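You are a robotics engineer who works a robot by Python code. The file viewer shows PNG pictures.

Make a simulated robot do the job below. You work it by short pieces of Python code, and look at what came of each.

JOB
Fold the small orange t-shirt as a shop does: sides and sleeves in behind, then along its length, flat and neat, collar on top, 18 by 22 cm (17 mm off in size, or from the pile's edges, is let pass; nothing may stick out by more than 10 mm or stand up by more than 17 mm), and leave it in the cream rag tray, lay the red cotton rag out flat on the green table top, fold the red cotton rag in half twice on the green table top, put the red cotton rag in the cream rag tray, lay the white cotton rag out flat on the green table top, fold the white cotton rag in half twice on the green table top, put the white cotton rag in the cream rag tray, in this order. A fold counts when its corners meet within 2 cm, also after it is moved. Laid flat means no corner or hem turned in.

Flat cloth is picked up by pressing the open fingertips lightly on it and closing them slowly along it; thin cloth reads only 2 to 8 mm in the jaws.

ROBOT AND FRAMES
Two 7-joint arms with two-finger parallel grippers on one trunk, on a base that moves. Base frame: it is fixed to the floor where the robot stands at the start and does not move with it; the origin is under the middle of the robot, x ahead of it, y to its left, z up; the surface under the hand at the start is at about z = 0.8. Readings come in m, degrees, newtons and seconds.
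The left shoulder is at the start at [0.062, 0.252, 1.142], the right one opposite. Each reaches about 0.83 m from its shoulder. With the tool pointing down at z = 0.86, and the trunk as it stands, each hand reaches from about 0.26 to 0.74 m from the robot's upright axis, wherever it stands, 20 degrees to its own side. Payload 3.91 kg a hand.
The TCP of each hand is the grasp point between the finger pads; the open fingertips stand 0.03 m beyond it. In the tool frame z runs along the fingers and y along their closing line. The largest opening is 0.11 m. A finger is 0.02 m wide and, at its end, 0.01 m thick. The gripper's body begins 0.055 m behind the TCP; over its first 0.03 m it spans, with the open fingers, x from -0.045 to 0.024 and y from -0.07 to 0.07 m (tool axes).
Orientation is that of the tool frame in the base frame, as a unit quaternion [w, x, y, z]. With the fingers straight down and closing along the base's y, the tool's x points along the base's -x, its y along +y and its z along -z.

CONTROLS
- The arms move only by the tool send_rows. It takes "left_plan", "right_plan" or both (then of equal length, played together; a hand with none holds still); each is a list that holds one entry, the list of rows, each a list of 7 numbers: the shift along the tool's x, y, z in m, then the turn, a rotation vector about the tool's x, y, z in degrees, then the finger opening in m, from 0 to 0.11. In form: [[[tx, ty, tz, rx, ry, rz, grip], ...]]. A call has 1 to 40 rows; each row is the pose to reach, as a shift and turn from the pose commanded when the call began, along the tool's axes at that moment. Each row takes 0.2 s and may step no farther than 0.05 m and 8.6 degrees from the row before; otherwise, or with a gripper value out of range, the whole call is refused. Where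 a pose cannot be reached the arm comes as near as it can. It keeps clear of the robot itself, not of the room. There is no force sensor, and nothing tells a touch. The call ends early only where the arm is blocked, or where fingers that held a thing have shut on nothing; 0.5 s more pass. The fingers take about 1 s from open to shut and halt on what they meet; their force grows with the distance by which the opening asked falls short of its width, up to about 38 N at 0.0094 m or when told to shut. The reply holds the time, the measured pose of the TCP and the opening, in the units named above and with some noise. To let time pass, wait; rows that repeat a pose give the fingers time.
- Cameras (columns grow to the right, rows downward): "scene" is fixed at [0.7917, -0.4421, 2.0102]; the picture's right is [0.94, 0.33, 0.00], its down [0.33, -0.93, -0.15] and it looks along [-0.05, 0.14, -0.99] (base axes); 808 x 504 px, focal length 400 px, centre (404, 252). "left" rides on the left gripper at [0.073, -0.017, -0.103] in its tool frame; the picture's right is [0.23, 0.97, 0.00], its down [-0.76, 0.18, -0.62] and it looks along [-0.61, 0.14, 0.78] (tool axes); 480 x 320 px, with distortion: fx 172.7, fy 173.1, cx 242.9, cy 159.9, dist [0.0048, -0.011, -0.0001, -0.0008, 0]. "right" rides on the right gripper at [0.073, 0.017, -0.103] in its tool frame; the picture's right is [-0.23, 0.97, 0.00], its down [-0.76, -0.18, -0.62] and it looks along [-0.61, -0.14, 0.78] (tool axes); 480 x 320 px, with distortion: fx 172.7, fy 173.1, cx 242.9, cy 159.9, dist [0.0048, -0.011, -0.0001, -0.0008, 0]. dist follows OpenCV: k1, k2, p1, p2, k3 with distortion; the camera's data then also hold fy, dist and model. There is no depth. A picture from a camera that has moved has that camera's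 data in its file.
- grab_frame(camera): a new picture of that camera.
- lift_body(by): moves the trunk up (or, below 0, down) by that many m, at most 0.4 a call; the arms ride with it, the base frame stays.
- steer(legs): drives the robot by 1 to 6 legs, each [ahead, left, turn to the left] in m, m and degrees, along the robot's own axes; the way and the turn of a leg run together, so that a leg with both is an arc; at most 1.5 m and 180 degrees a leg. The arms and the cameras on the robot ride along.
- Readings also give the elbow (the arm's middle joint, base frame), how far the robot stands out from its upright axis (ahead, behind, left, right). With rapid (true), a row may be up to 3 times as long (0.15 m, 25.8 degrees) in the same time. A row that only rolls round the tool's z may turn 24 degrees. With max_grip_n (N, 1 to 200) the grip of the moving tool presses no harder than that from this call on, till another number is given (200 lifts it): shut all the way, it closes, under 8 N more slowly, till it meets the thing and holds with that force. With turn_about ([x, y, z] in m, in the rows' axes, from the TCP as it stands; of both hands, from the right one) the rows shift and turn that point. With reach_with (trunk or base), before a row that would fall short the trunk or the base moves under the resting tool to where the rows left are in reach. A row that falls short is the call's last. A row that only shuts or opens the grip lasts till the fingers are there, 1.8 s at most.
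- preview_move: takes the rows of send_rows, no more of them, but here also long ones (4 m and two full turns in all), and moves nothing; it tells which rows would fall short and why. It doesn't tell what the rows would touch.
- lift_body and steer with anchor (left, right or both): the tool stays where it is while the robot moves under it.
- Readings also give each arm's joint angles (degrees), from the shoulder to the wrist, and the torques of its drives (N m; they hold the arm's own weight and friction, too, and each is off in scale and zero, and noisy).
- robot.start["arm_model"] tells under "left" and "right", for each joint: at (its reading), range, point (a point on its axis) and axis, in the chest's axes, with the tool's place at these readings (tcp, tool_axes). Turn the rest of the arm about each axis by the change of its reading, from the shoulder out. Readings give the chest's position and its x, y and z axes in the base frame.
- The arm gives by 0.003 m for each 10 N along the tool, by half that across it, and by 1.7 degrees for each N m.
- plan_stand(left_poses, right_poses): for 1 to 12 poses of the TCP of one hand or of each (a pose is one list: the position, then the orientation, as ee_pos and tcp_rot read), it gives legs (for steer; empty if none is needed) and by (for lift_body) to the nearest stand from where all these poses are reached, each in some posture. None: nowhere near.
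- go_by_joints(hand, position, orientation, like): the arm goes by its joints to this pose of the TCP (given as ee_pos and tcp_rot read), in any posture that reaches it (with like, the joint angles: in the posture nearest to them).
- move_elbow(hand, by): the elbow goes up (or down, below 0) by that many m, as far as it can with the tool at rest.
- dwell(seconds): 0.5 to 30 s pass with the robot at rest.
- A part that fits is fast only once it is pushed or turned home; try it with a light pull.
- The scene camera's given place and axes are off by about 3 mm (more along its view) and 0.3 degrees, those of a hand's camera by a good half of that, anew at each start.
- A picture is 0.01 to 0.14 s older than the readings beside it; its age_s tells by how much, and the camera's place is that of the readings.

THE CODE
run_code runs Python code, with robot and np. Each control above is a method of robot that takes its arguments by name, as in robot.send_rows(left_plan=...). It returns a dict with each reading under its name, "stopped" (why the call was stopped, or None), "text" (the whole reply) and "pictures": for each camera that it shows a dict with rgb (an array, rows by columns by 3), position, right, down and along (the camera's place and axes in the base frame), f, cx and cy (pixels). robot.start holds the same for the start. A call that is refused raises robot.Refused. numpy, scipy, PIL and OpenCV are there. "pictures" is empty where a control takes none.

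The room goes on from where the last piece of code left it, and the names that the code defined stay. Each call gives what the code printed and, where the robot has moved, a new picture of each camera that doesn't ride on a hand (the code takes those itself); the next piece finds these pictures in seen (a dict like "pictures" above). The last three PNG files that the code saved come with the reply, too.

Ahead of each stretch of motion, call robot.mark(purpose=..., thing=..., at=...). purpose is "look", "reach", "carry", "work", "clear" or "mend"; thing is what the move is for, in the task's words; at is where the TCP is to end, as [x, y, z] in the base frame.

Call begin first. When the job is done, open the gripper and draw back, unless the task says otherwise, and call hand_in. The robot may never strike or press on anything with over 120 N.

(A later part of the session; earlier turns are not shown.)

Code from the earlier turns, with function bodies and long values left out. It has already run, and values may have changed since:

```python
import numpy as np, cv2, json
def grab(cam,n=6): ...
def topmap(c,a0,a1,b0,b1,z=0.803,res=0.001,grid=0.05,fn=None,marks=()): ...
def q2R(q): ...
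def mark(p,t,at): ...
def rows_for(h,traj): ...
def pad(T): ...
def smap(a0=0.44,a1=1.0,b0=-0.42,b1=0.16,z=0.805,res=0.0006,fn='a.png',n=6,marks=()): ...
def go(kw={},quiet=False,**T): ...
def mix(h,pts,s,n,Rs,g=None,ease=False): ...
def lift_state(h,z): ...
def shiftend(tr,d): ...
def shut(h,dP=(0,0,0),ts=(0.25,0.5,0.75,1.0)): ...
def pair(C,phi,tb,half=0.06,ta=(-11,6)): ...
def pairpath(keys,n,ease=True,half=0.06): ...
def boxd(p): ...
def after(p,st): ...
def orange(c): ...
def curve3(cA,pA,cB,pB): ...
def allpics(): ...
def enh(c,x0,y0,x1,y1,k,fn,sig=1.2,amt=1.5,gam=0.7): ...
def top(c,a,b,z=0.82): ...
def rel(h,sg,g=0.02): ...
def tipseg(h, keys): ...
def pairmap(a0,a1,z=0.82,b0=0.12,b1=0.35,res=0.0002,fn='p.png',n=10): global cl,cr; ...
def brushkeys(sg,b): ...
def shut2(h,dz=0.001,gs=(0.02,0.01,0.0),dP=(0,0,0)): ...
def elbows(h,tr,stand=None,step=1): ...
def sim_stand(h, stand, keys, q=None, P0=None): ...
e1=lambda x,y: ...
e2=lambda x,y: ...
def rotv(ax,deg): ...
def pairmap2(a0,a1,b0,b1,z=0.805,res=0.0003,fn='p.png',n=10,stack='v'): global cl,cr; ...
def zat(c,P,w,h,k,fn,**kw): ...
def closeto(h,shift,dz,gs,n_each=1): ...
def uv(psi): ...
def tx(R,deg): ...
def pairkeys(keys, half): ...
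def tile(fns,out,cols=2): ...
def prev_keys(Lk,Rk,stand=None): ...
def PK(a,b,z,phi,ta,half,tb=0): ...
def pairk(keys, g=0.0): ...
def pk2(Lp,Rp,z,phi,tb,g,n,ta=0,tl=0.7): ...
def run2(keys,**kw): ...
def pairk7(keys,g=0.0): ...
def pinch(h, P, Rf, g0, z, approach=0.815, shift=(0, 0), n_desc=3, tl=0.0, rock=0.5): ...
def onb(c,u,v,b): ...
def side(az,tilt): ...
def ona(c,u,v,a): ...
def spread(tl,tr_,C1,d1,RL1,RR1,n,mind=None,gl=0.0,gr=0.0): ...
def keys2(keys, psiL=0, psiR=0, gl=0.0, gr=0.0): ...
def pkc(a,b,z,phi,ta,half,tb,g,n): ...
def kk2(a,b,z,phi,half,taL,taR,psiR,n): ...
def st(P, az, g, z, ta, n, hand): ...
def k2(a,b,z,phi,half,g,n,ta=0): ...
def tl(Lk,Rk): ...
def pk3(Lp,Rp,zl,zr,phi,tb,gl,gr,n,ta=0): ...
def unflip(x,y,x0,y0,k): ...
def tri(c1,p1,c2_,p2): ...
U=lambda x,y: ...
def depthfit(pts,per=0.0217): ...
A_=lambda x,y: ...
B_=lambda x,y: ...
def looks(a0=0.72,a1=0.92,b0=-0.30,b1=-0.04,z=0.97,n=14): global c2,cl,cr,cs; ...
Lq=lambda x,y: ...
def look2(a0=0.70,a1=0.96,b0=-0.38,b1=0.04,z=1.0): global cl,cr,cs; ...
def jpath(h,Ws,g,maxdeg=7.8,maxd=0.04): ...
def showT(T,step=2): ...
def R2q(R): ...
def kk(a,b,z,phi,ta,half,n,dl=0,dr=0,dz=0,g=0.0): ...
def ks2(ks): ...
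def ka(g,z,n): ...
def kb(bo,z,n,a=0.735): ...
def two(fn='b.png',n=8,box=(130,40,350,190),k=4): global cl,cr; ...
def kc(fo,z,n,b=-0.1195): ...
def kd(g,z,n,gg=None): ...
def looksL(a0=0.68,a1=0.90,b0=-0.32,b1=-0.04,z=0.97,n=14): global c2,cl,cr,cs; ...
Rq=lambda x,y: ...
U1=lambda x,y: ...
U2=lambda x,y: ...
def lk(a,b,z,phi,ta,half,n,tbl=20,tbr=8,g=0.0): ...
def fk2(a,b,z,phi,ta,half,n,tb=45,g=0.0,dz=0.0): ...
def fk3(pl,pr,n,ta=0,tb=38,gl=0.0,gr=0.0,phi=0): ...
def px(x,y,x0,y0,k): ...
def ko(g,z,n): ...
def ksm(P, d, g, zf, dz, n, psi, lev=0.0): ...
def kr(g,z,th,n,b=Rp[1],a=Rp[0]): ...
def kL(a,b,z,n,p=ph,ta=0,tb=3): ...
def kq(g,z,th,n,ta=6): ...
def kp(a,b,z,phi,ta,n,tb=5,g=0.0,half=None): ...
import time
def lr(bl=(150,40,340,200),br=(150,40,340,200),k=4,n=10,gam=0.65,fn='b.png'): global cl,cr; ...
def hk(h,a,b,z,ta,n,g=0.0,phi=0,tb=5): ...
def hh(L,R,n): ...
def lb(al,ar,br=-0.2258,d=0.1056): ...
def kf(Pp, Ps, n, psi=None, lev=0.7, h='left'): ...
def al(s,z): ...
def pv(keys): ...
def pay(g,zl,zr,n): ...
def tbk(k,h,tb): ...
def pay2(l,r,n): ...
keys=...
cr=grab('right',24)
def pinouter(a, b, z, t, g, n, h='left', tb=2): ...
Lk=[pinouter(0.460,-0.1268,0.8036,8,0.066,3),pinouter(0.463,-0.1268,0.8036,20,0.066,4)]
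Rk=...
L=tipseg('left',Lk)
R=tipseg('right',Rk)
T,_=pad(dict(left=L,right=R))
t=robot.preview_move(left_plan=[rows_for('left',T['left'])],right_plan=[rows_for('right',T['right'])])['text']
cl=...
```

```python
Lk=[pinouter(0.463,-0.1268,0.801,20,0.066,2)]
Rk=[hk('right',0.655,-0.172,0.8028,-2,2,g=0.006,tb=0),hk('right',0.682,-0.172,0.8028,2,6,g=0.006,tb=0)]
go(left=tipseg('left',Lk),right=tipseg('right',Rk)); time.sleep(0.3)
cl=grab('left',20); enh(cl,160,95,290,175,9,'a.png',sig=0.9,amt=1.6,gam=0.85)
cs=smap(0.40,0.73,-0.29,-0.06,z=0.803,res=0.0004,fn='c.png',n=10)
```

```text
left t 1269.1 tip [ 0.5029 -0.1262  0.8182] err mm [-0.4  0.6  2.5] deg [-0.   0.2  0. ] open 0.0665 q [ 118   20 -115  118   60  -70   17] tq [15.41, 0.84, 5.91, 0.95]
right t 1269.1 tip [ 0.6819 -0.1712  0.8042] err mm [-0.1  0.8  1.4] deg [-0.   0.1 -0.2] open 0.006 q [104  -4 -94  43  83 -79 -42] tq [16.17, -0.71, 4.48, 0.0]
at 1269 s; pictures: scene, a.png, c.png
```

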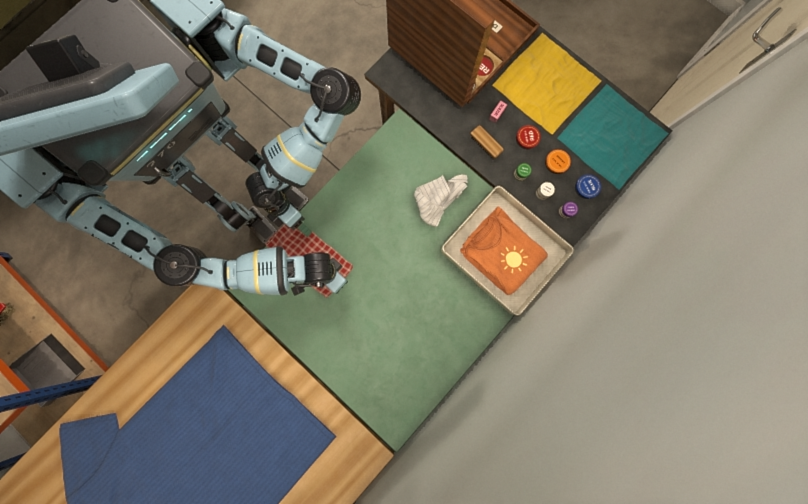

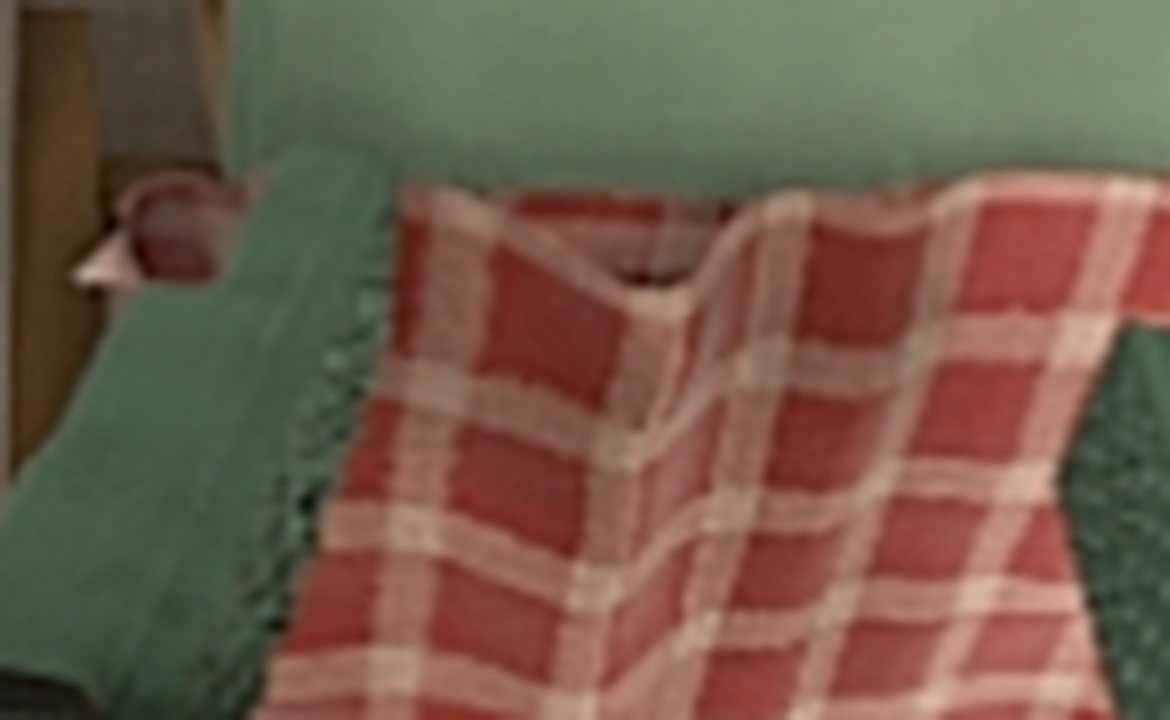

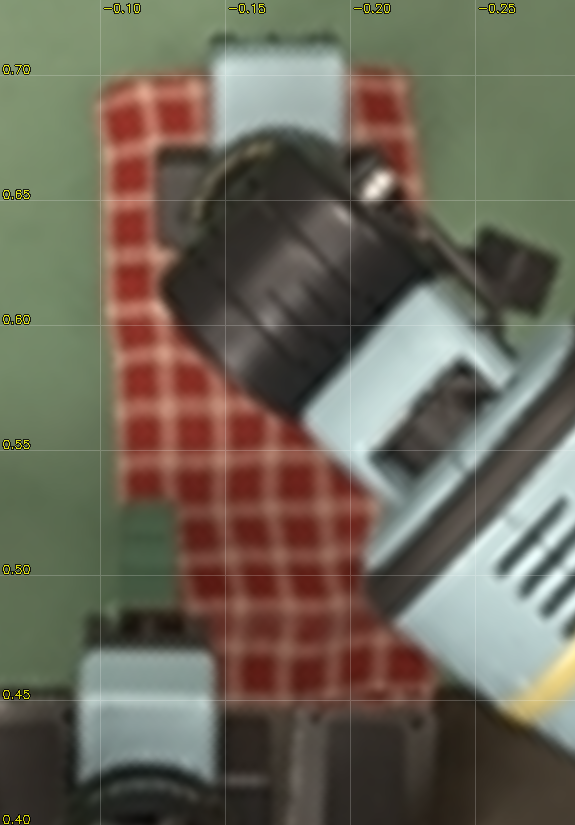

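```python
cl0=cl
Lk=[pinouter(0.4585,-0.1268,0.8022,10,0.066,3),pinouter(0.4515,-0.1268,0.8025,4,0.066,4),pinouter(0.4515,-0.1268,0.8025,4,0.066,1),pinouter(0.450,-0.1268,0.818,12,0.066,3)]
go(left=tipseg('left',Lk))
Lk=[hk('left',0.455,-0.128,0.835,30,5,g=0.075)]
Rk=[hk('right',0.68,-0.175,0.83,2,2,g=0.006,tb=0),hk('right',0.56,-0.225,0.86,14,5,g=0.04,tb=5),hk('right',0.455,-0.229,0.835,30,5,g=0.06,tb=5)]
go(left=tipseg('left',Lk),right=tipseg('right',Rk)); time.sleep(0.4)
lr((150,60,330,200),(150,60,330,200),k=5,n=16,gam=0.8)
cs=smap(0.40,0.73,-0.29,-0.06,z=0.803,res=0.0004,fn='c.png',n=10)
pairmap2(0.41,0.52,-0.26,-0.09,z=0.803,res=0.00028,stack='h')
```

```text
left t 1271.6 tip [ 0.4918 -0.1268  0.8279] err mm [-0.1 -0.   1. ] deg [-0.1  0.3 -0.1] open 0.0667 q [ 120   20 -113  116   72  -68   10] tq [17.54, 0.83, 7.53, 0.7]
left t 1274.4 tip [ 0.4549 -0.1275  0.8352] err mm [-0.1  0.6  0.2] deg [-0.2 -0.  -0.1] open 0.0737 q [ 118   18 -119  133   44  -79   35] tq [15.22, 0.57, 6.11, 1.67]
right t 1274.4 tip [ 0.455  -0.2281  0.8354] err mm [-0.2  0.9  0.3] deg [ 0.  -0.3 -0.1] open 0.06 q [ 104   24 -107  134   38  -89   23] tq [11.56, -0.5, 6.27, 1.26]
cams [ 0.3778 -0.0436  0.9371] [ 0.3773 -0.3116  0.9356]
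cams [ 0.3778 -0.0436  0.9371] [ 0.3773 -0.3116  0.9356]
at 1274 s; pictures: scene, b.png, c.png, p.png
```

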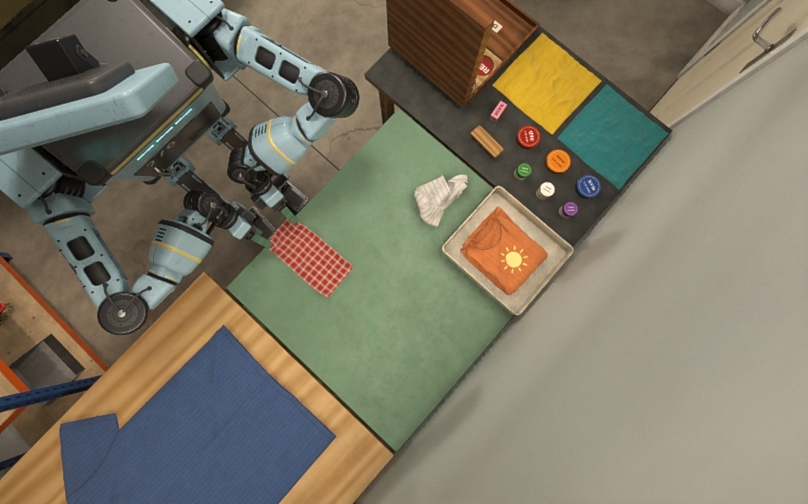

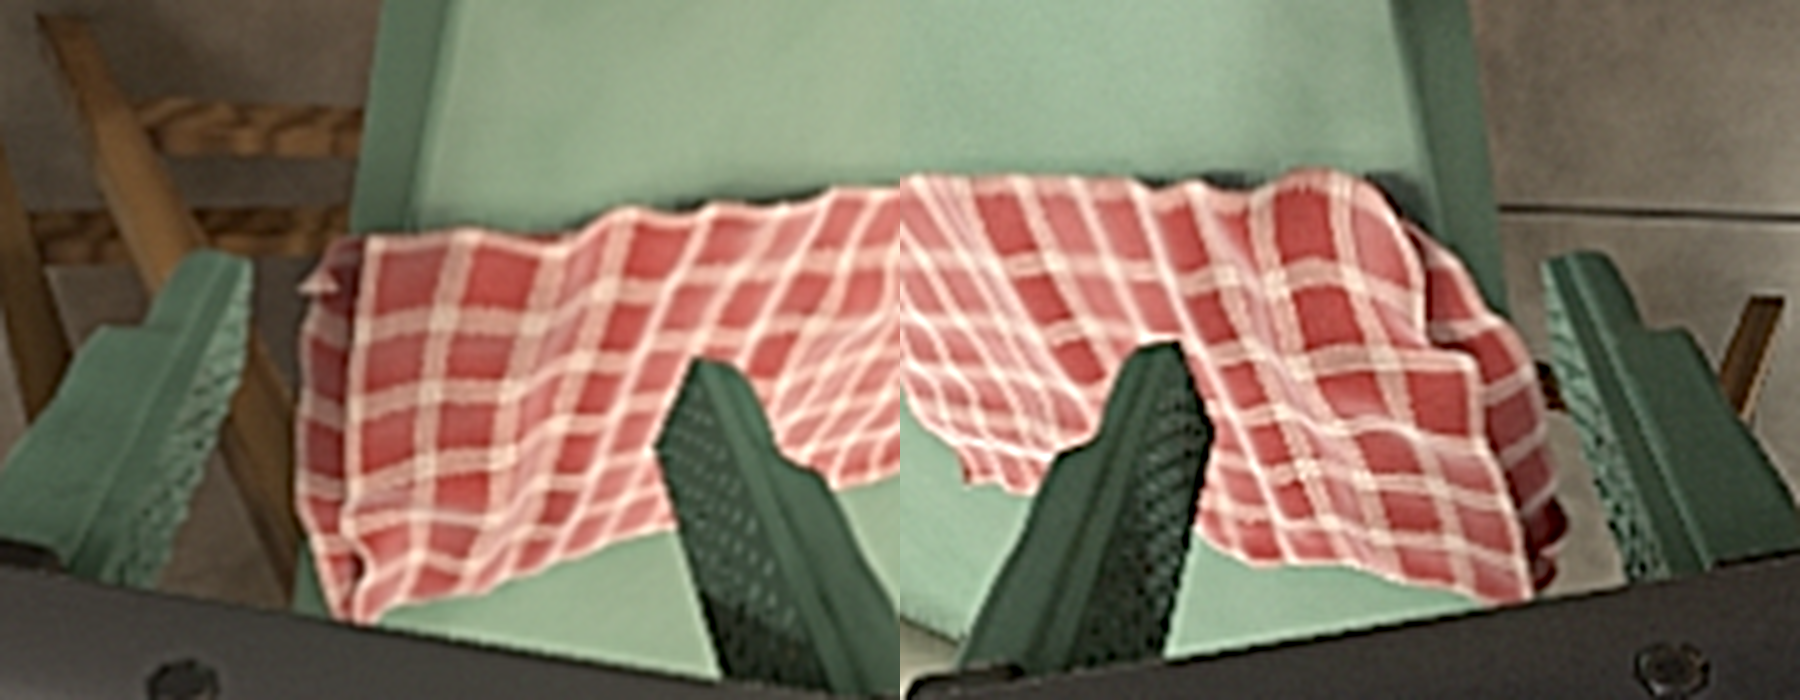

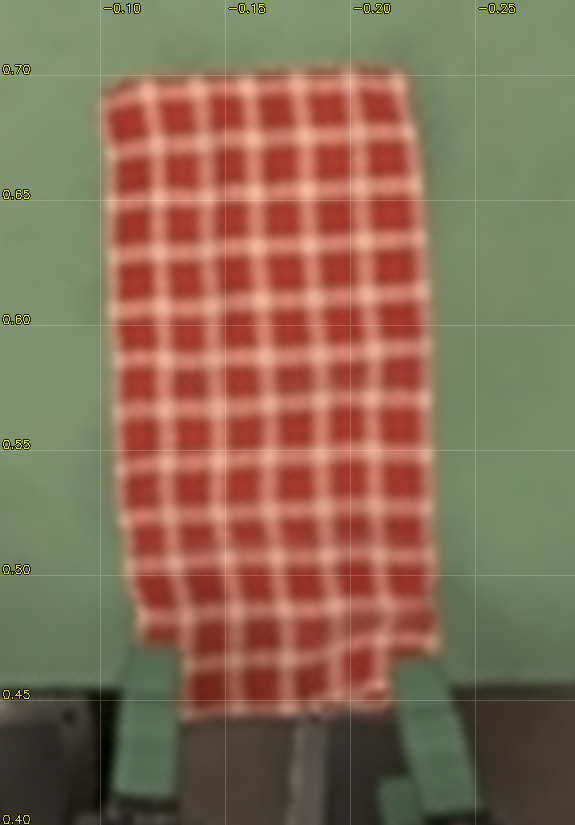

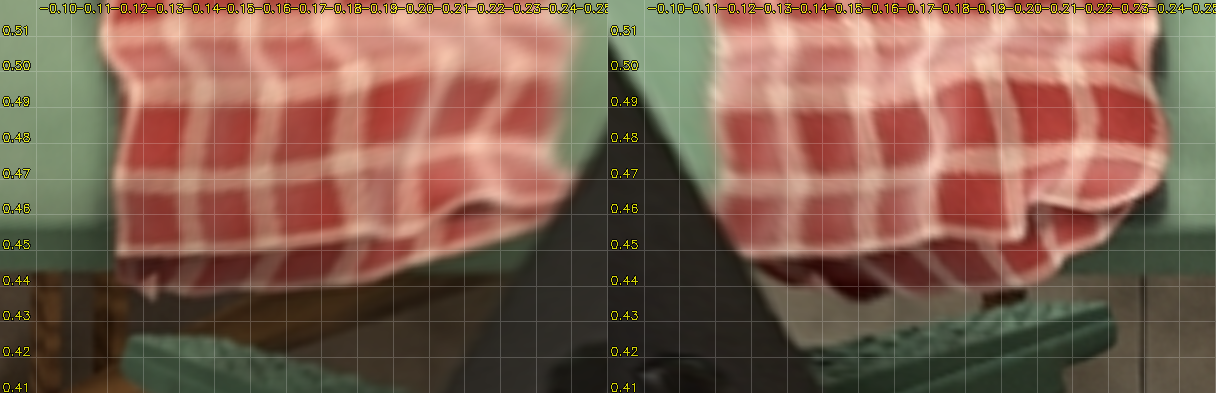

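```python
print(tri(cl,px(303,288,150,60,5),cr,px(1553-900,552,150,60,5)))
def up(h,a,b,z,t,g,n,tb=3): r=np.radians(t); return hk(h,a-g/2*np.cos(r),b,z-g/2*np.sin(r),t,n,g=g,tb=tb)
def lo(h,a,b,z,t,g,n,tb=3): r=np.radians(t); return hk(h,a+g/2*np.cos(r),b,z+g/2*np.sin(r),t,n,g=g,tb=tb)
keys=[(up('left',0.479,-0.132,0.815,34,0.075,3),up('right',0.492,-0.229,0.818,34,0.075,3)),
      (up('left',0.479,-0.132,0.8022,34,0.075,3),up('right',0.492,-0.229,0.8025,34,0.075,3)),
      (up('left',0.472,-0.132,0.8022,34,0.075,4),up('right',0.473,-0.229,0.8025,34,0.075,4)),
      (up('left',0.480,-0.132,0.816,38,0.085,3),up('right',0.480,-0.229,0.816,38,0.085,3))]
keys.insert(3,(up('left',0.472,-0.132,0.809,34,0.075,1),up('right',0.473,-0.229,0.809,34,0.075,1)))
t=pv(keys); print(t[:300])
if 'every row' in t:
    run2(keys); time.sleep(0.4)
    lr((170,60,330,200),(160,60,320,200),k=5,n=16,gam=0.8)
    pairmap2(0.41,0.52,-0.26,-0.09,z=0.803,res=0.00028,stack='h')
```

```text
(array([ 0.4424, -0.139 ,  0.7943]), np.float64(0.0038))
every row is in reach
left t 1277.5 tip [ 0.4461 -0.132   0.7896] err mm [-0.3  0.1 -0.2] deg [-0.2  0.2 -0.1] open 0.0852 q [ 111   11 -126  130   30  -88   43] tq [15.3, 1.0, 5.69, 3.12]
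right t 1277.5 tip [ 0.447  -0.2288  0.7902] err mm [0.5 0.1 0.4] deg [ 0.2  0.  -0.1] open 0.085 q [  98   20 -116  131   22  -95   29] tq [10.31, -1.07, 5.4, 1.96]
cams [ 0.3542 -0.0524  0.8822] [ 0.3547 -0.3081  0.881 ]
cams [ 0.3542 -0.0524  0.8822] [ 0.3547 -0.3081  0.881 ]
at 1278 s; pictures: scene, b.png, p.png
```

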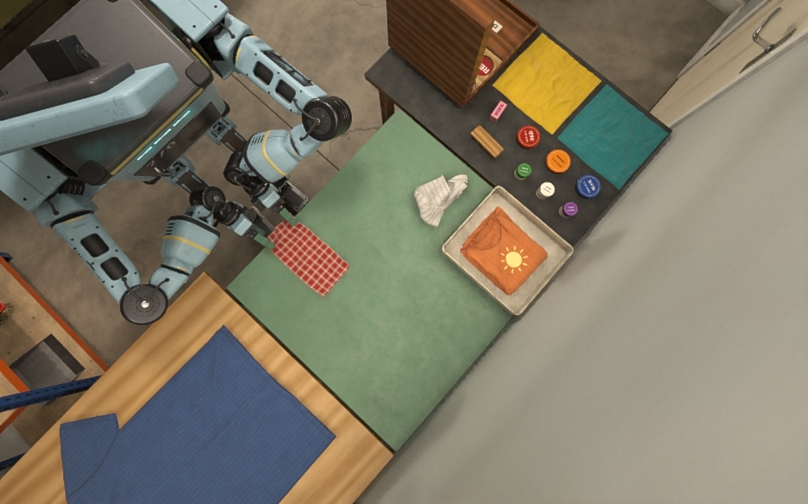

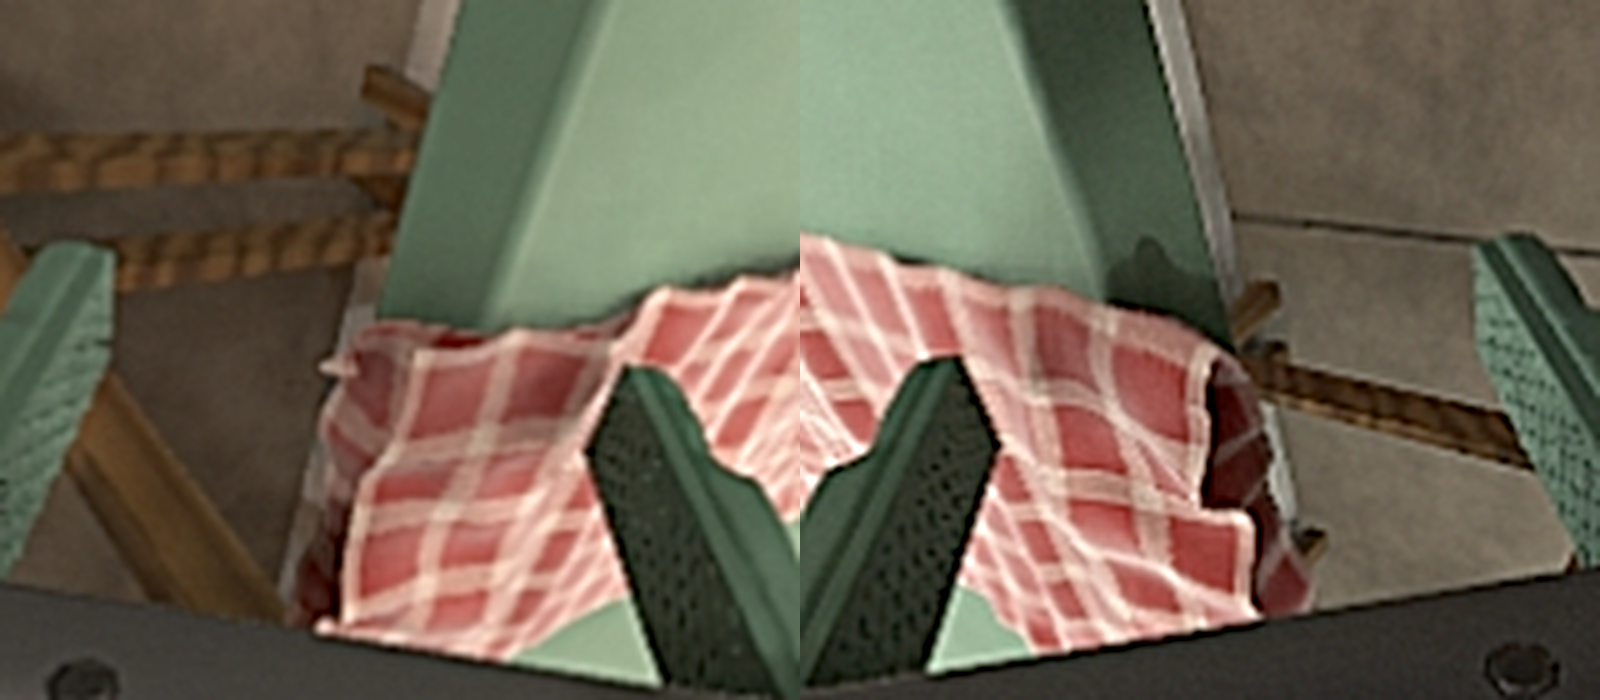

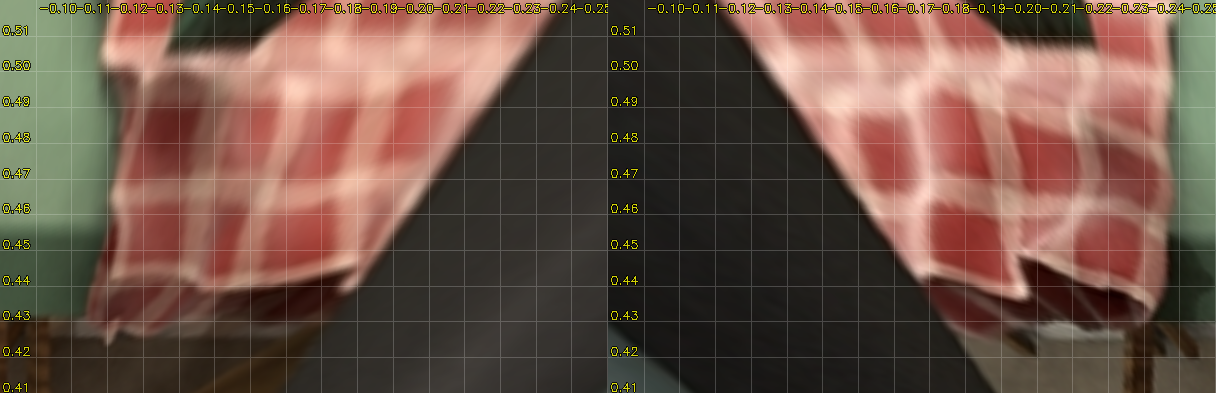

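```python
print(ona(cl,*px(378,310,170,60,5),0.4577).round(4), [ona(cl,*px(322,368,170,60,5),a).round(4) for a in(0.43,0.437,0.445)])
mark('reach','red cotton rag: corners at the edge',(0.438,-0.179,0.829))
seq=[(0.425,0.756,0.094,2),(0.453,0.755,0.094,4),(0.445,0.771,0.072,3),(0.445,0.787,0.046,3),(0.451,0.799,0.022,3)]
keys=[(lo('left',a,-0.129,z,38,g,n),lo('right',a,-0.229,z,38,g,n)) for a,z,g,n in seq]
t=pv(keys); print(t[:300])
if 'every row' in t:
    run2(keys); time.sleep(0.3)
    lr((200,90,290,170),(195,90,285,170),k=9,n=16,gam=0.8)
```

```text
[ 0.4577 -0.1321  0.7766] [array([ 0.43  , -0.1264,  0.7962]), array([ 0.437 , -0.1332,  0.7883]), array([ 0.445 , -0.141 ,  0.7792])]
every row is in reach
left t 1281.0 tip [ 0.4599 -0.1285  0.8061] err mm [0.1 0.4 0.3] deg [ 0.1 -0.2 -0. ] open 0.0283 q [ 114   12 -124  130   32  -87   41] tq [14.84, 0.65, 5.96, 2.69]
right t 1281.0 tip [ 0.4599 -0.2281  0.8056] err mm [ 0.3  0.9 -0.2] deg [0.1 0.  0. ] open 0.0278 q [ 100   21 -113  131   25  -94   27] tq [10.89, -0.23, 6.28, 2.08]
cams [ 0.3671 -0.0496  0.8984] [ 0.3679 -0.3083  0.8967]
at 1281 s; pictures: scene, b.png
```

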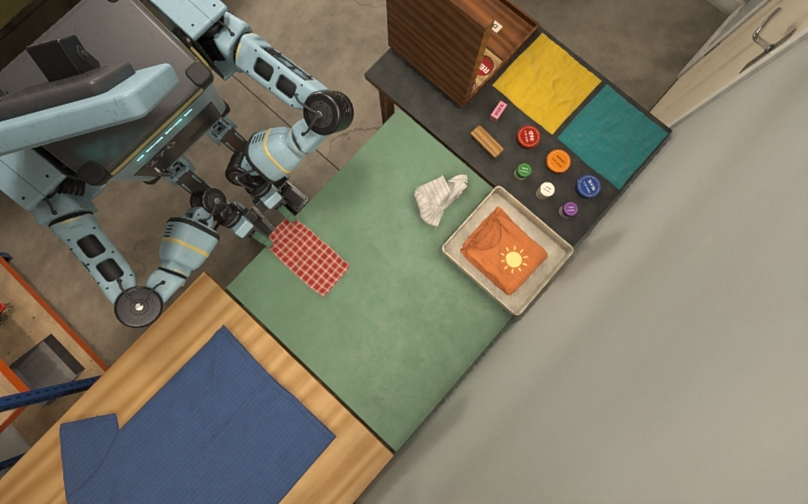

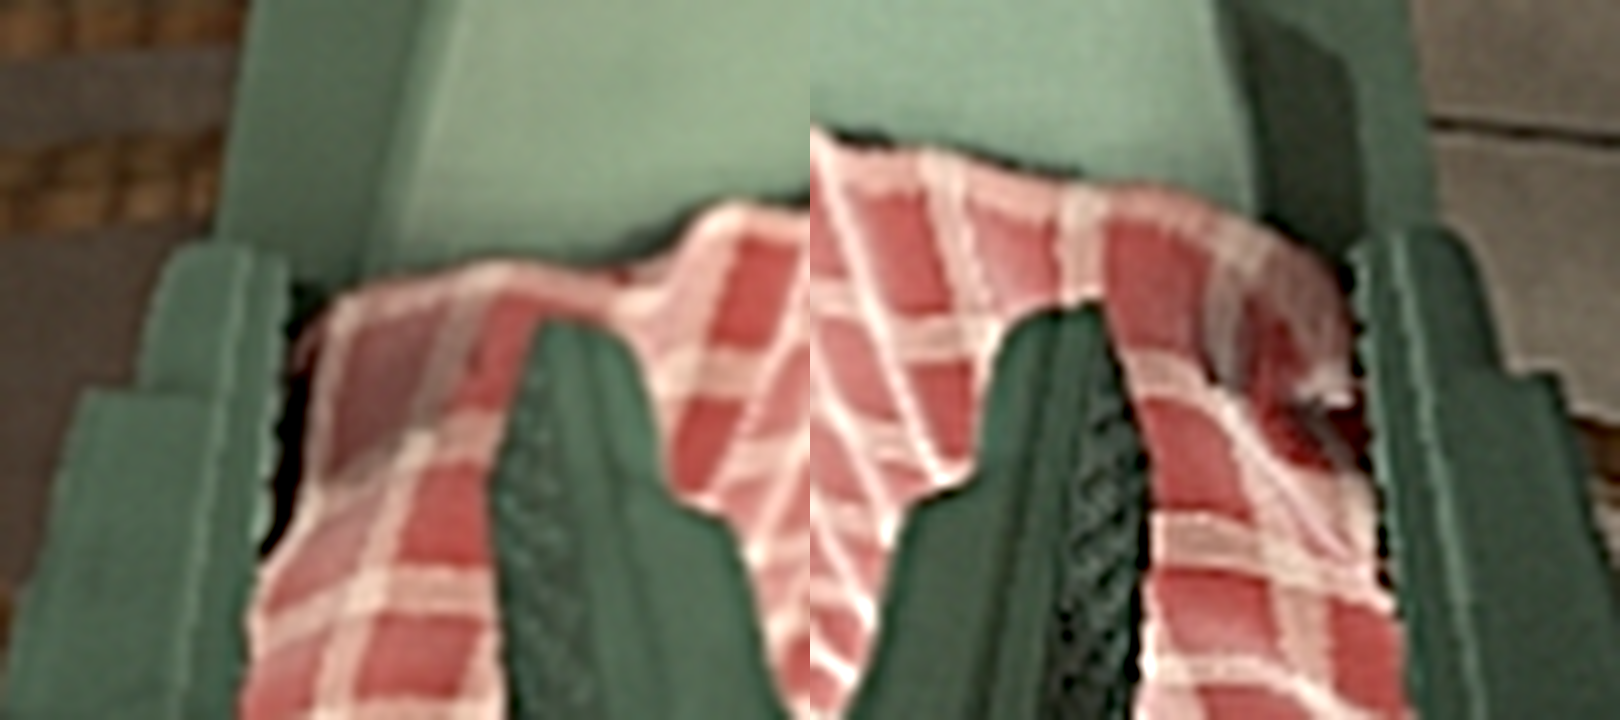

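```python
seq=[(0.440,0.790,0.045,2),(0.432,0.770,0.075,3),(0.436,0.752,0.098,3)]
keys=[(lo('left',a,-0.129,z,38,g,n),lo('right',a,-0.229,z,38,g,n)) for a,z,g,n in seq]
run2(keys); time.sleep(0.4)
lr((195,90,295,185),(190,90,290,185),k=8,n=16,gam=0.8)
cs=smap(0.40,0.55,-0.27,-0.08,z=0.80,res=0.00025,fn='c.png',n=10)
```

```text
left t 1283.4 tip [ 0.4739 -0.1283  0.7826] err mm [-0.8  0.6  0.4] deg [ 0.1 -0.2 -0. ] open 0.0977 q [ 112   12 -127  126   30  -83   41] tq [15.28, 1.24, 6.03, 2.58]
right t 1283.4 tip [ 0.475  -0.2288  0.7824] err mm [0.4 0.1 0.2] deg [0.1 0.  0. ] open 0.0982 q [ 100   21 -115  127   23  -89   27] tq [10.75, 0.0, 6.15, 2.24]
cams [ 0.3812 -0.0493  0.8748] [ 0.3829 -0.3082  0.8734]
at 1283 s; pictures: scene, b.png, c.png
```

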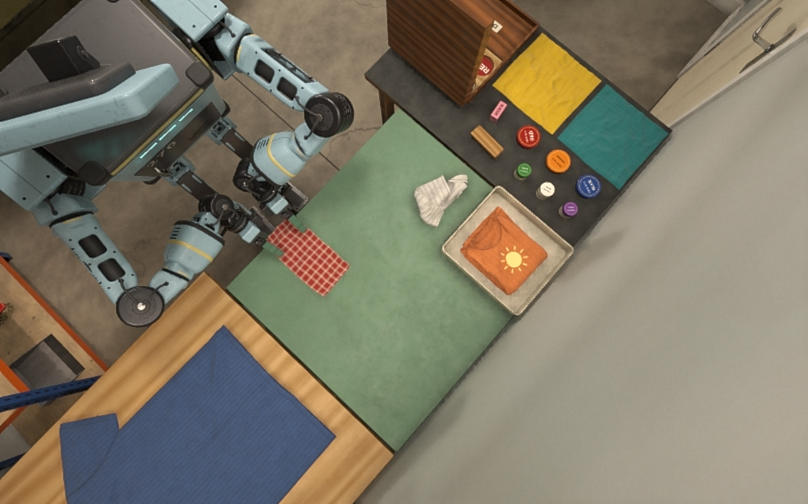

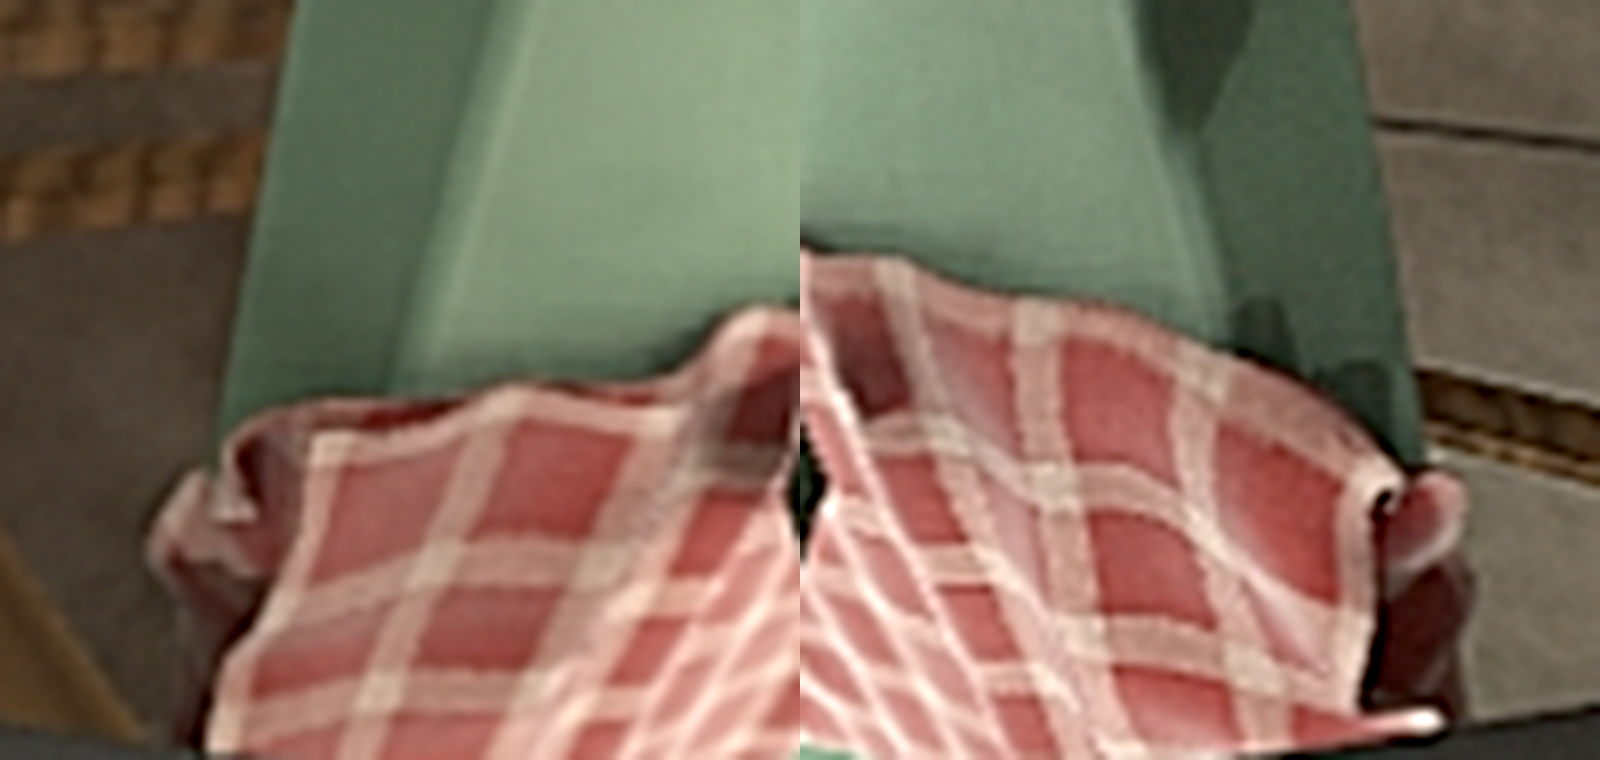

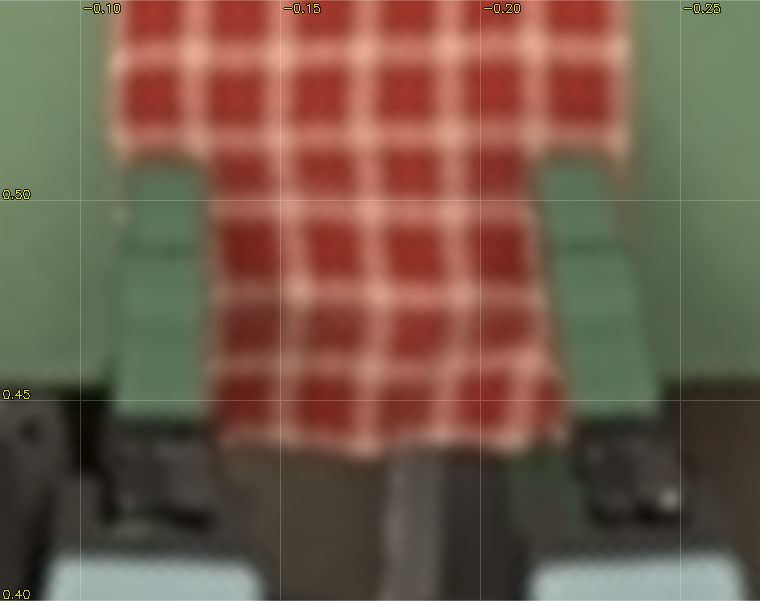

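```python
for T_ in (50,46,42,38):
    s=np.sin(np.radians(T_))
    seq=[(0.446,0.755,0.090 if T_>40 else 0.098,3),(0.4545,0.757,0.088 if T_>40 else 0.095,2),(0.4545,0.775,0.042/s+0.008,3),(0.4545,0.790,0.026/s+0.008,3),(0.4545,0.802,0.014/s+0.006,3)]
    keys=[(lo('left',a,-0.130,z,T_,g,n),lo('right',a,-0.229,z,T_,g,n)) for a,z,g,n in seq]
    t=pv(keys); print(T_,t[:200])
    if 'every row' in t: break
if 'every row' in t:
    run2(keys); time.sleep(0.3)
    lr((200,90,290,170),(195,90,285,170),k=9,n=16,gam=0.8)
```

```text
50 every row is in reach
left t 1286.7 tip [ 0.4622 -0.1297  0.8116] err mm [-0.   0.2  0.4] deg [0.2 0.1 0. ] open 0.0238 q [ 111    8 -129  131   21  -98   46] tq [14.13, 0.46, 5.19, 2.99]
right t 1286.7 tip [ 0.4627 -0.2286  0.8109] err mm [ 0.3  0.3 -0.6] deg [ 0.2 -0.3 -0. ] open 0.024 q [  98   18 -120  132   10 -102   31] tq [10.1, -1.18, 5.48, 2.11]
cams [ 0.3527 -0.0508  0.8834] [ 0.3533 -0.308   0.8798]
at 1287 s; pictures: scene, b.png
```

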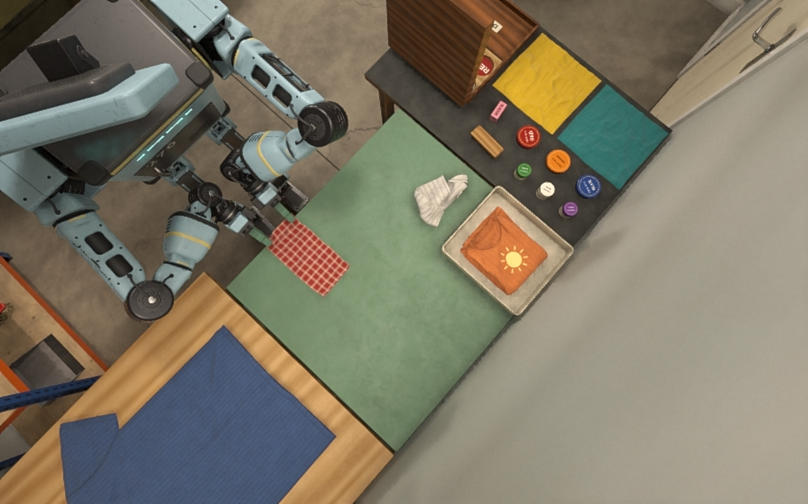

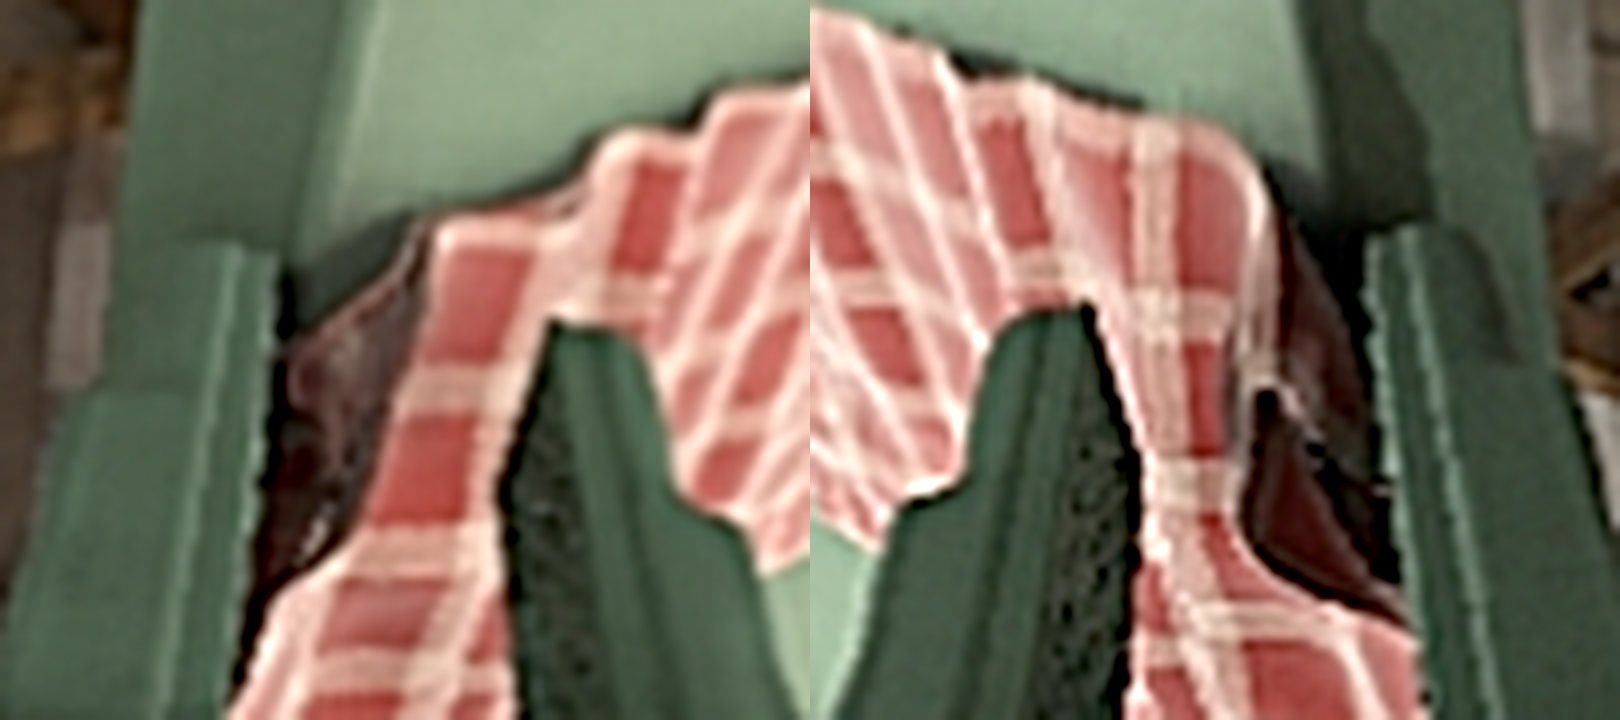

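```python
seq=[(0.448,0.806,0.028,2),(0.441,0.813,0.032,3),(0.437,0.821,0.034,2)]
keys=[(lo('left',a,-0.130,z,50,g,n),lo('right',a+0.004*i/2,-0.229,z-0.002*i,50,g,n)) for i,(a,z,g,n) in enumerate(seq)]
t=pv(keys); print(t[:200])
if 'every row' in t:
    run2(keys); time.sleep(0.3)
    lr((200,90,290,170),(195,90,285,170),k=9,n=20,gam=0.6)
```

```text
every row is in reach
left t 1288.6 tip [ 0.4477 -0.129   0.8342] err mm [-0.1  1.   0.2] deg [ 0.1  0.2 -0. ] open 0.0338 q [ 112    7 -127  135   24 -102   47] tq [14.26, 0.69, 5.23, 2.77]
right t 1288.6 tip [ 0.4526 -0.2285  0.8297] err mm [ 0.8  0.4 -0.3] deg [-0.   0.2  0.1] open 0.0341 q [  99   18 -118  135   12 -106   31] tq [9.96, -0.98, 5.53, 2.16]
cams [ 0.3383 -0.0501  0.9063] [ 0.3438 -0.3081  0.8996]
at 1289 s; pictures: scene, b.png
```

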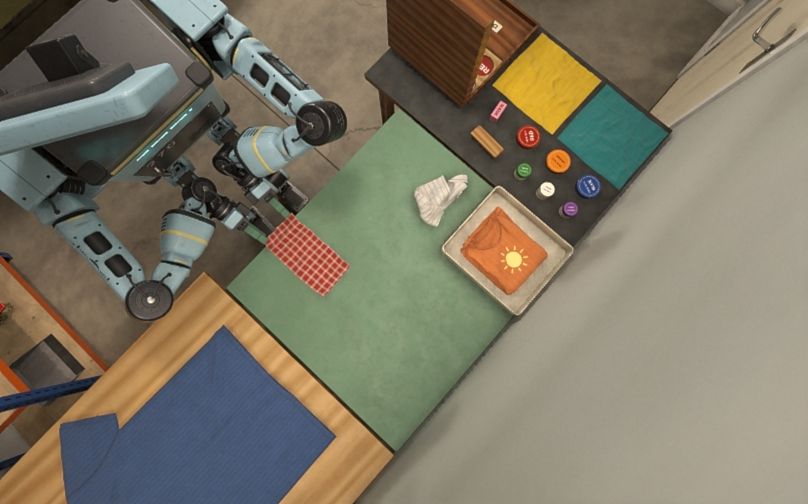

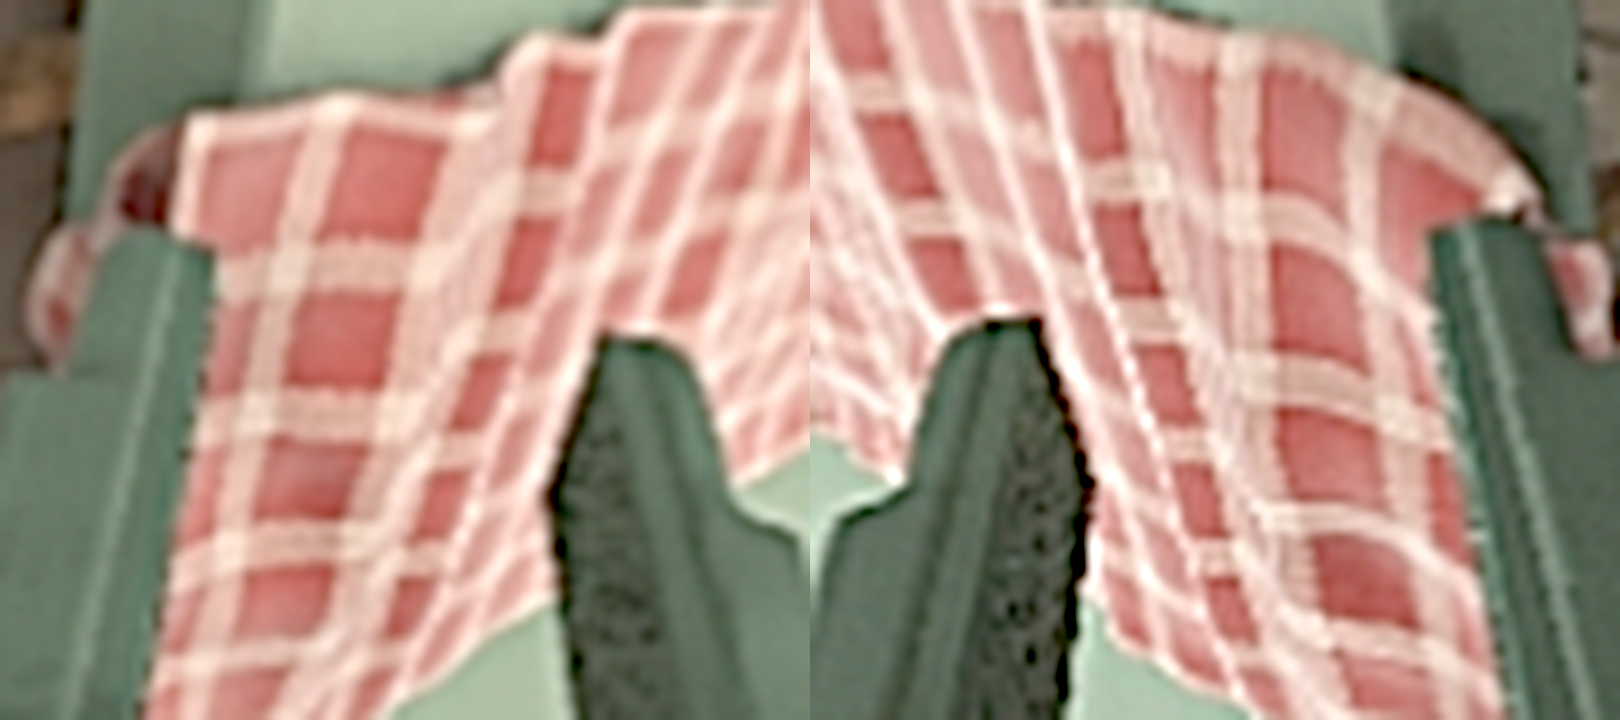

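```python
cA=cl; crA=cr
seq=[(0.425,0.815,0.04,2),(0.418,0.790,0.06,3),(0.425,0.758,0.088,3),(0.445,0.750,0.095,3)]
keys=[(lo('left',a,-0.130,z,50,g,n),lo('right',a,-0.229,z,50,g,n)) for a,z,g,n in seq]
t=pv(keys); print(t[:300])
if 'every row' in t:
    run2(keys); time.sleep(0.3)
    lr((195,90,295,185),(190,90,290,185),k=8,n=16,gam=0.7)
```

```text
every row is in reach
left t 1291.6 tip [ 0.4752 -0.1295  0.7868] err mm [-0.3  0.3  0.5] deg [0.3 0.1 0.2] open 0.096 q [ 109    8 -132  126   19  -95   47] tq [14.93, 0.26, 5.03, 3.06]
right t 1291.6 tip [ 0.4762 -0.2291  0.7864] err mm [ 0.7 -0.1 -0. ] deg [ 0.  -0.1 -0.1] open 0.095 q [  97   18 -121  127    8  -98   31] tq [10.04, -0.38, 5.45, 2.7]
cams [ 0.3655 -0.0509  0.8588] [ 0.3669 -0.3079  0.8558]
at 1292 s; pictures: scene, b.png
```

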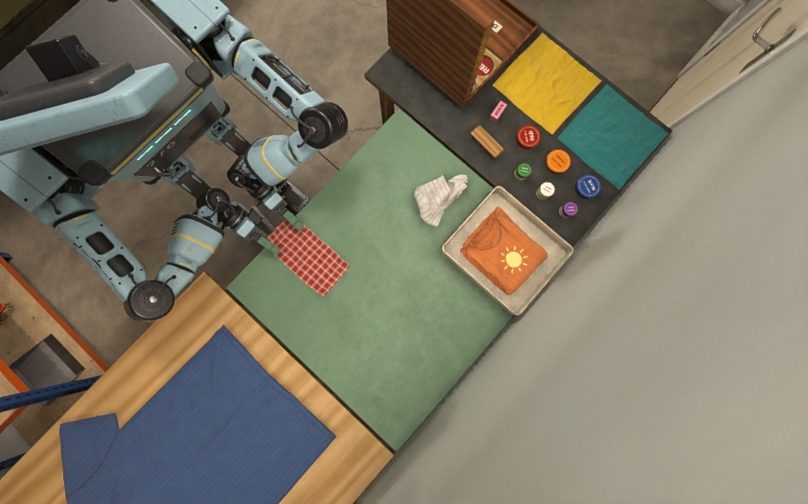

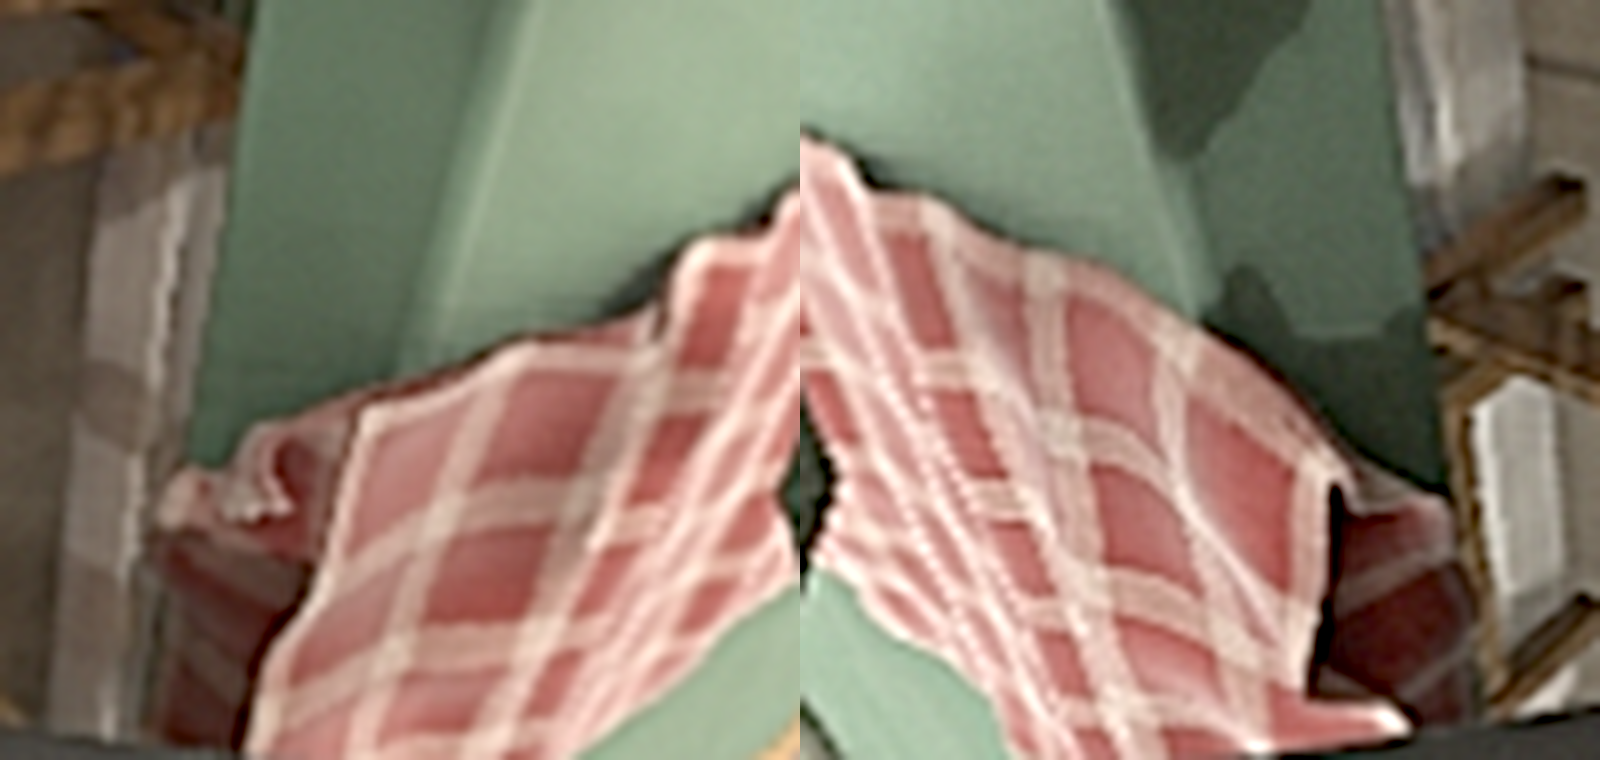

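```python
for nm,p,q in [('bump',(158,510),(28,295)),('A',(363,410),(186,118)),('hem bend',(243,432),(115,172))]:
    print(nm,tri(cl,px(*p,195,90,8),cA,px(*q,200,90,9)))
for nm,p,q in [('crease',(1345-800,478),(1535-810,200)),('bump',(1455-800,520),(1612-810,285))]:
    print(nm,tri(cr,px(*p,190,90,8),crA,px(*q,195,90,9)))
```

```text
bump (array([ 0.4551, -0.1555,  0.7744]), np.float64(0.0025))
A (array([ 0.4429, -0.1147,  0.8071]), np.float64(0.0007))
hem bend (array([ 0.4492, -0.1299,  0.791 ]), np.float64(0.0009))
crease (array([ 0.4396, -0.2368,  0.8018]), np.float64(0.0003))
bump (array([ 0.4462, -0.2164,  0.7847]), np.float64(0.0002))
at 1292 s; pictures: none, as the robot has not moved
```

```python
mark('mend','red cotton rag: iron the rolled corner',(0.47,-0.128,0.835))
keys=[(lo('left',0.420,-0.130,0.765,50,0.088,3),lo('right',0.420,-0.229,0.765,50,0.088,3)),(lo('left',0.415,-0.130,0.82,44,0.06,4),lo('right',0.415,-0.229,0.82,44,0.06,4))]
L,R=ks2(keys)
run2(keys,quiet=True)
Lk=[hk('left',0.465,-0.128,0.83,14,5,g=0.006,tb=2),hk('left',0.471,-0.128,0.812,0,3,g=0.005,tb=0),hk('left',0.471,-0.128,0.812,0,5,g=0.005,tb=0),hk('left',0.471,-0.128,0.8039,0,3,g=0.005,tb=0)]
Rk=[hk('right',0.52,-0.232,0.86,20,5,g=0.03,tb=6),hk('right',0.645,-0.20,0.85,4,5,g=0.006,tb=3),hk('right',0.668,-0.160,0.815,2,3,g=0.006,tb=0),hk('right',0.668,-0.158,0.8024,2,3,g=0.006,tb=0),hk('right',0.722,-0.158,0.8022,12,10,g=0.006,tb=0)]
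L=tipseg('left',Lk); R=tipseg('right',Rk); T,_=pad(dict(left=L,right=R))
t=robot.preview_move(left_plan=[rows_for('left',T['left'])],right_plan=[rows_for('right',T['right'])])['text']; print(t[:400])
if 'every row' in t:
    go(left=L,right=R); time.sleep(0.3)
    cl=grab('left',24); enh(cl,205,95,325,175,9,'a.png',sig=0.9,amt=1.6,gam=0.85)
    topmap(cl,0.44,0.56,-0.21,-0.09,z=0.803,res=0.0002,grid=0.01,fn='p.png')
```

```text
every row is in reach
left t 1299.1 tip [ 0.4704 -0.1274  0.8048] err mm [-0.8  0.6  0.9] deg [-0.  -0.3  0. ] open 0.0062 q [ 114   20 -110  110   82  -71    2] tq [16.44, 1.11, 6.68, 1.57]
right t 1299.1 tip [ 0.7207 -0.1568  0.8059] err mm [-1.2  1.1  3.8] deg [0.2 0.3 0.1] open 0.0058 q [104  -7 -93  38  75 -72 -42] tq [14.69, -0.08, 3.4, -0.92]
at 1299 s; pictures: scene, a.png, p.png
```

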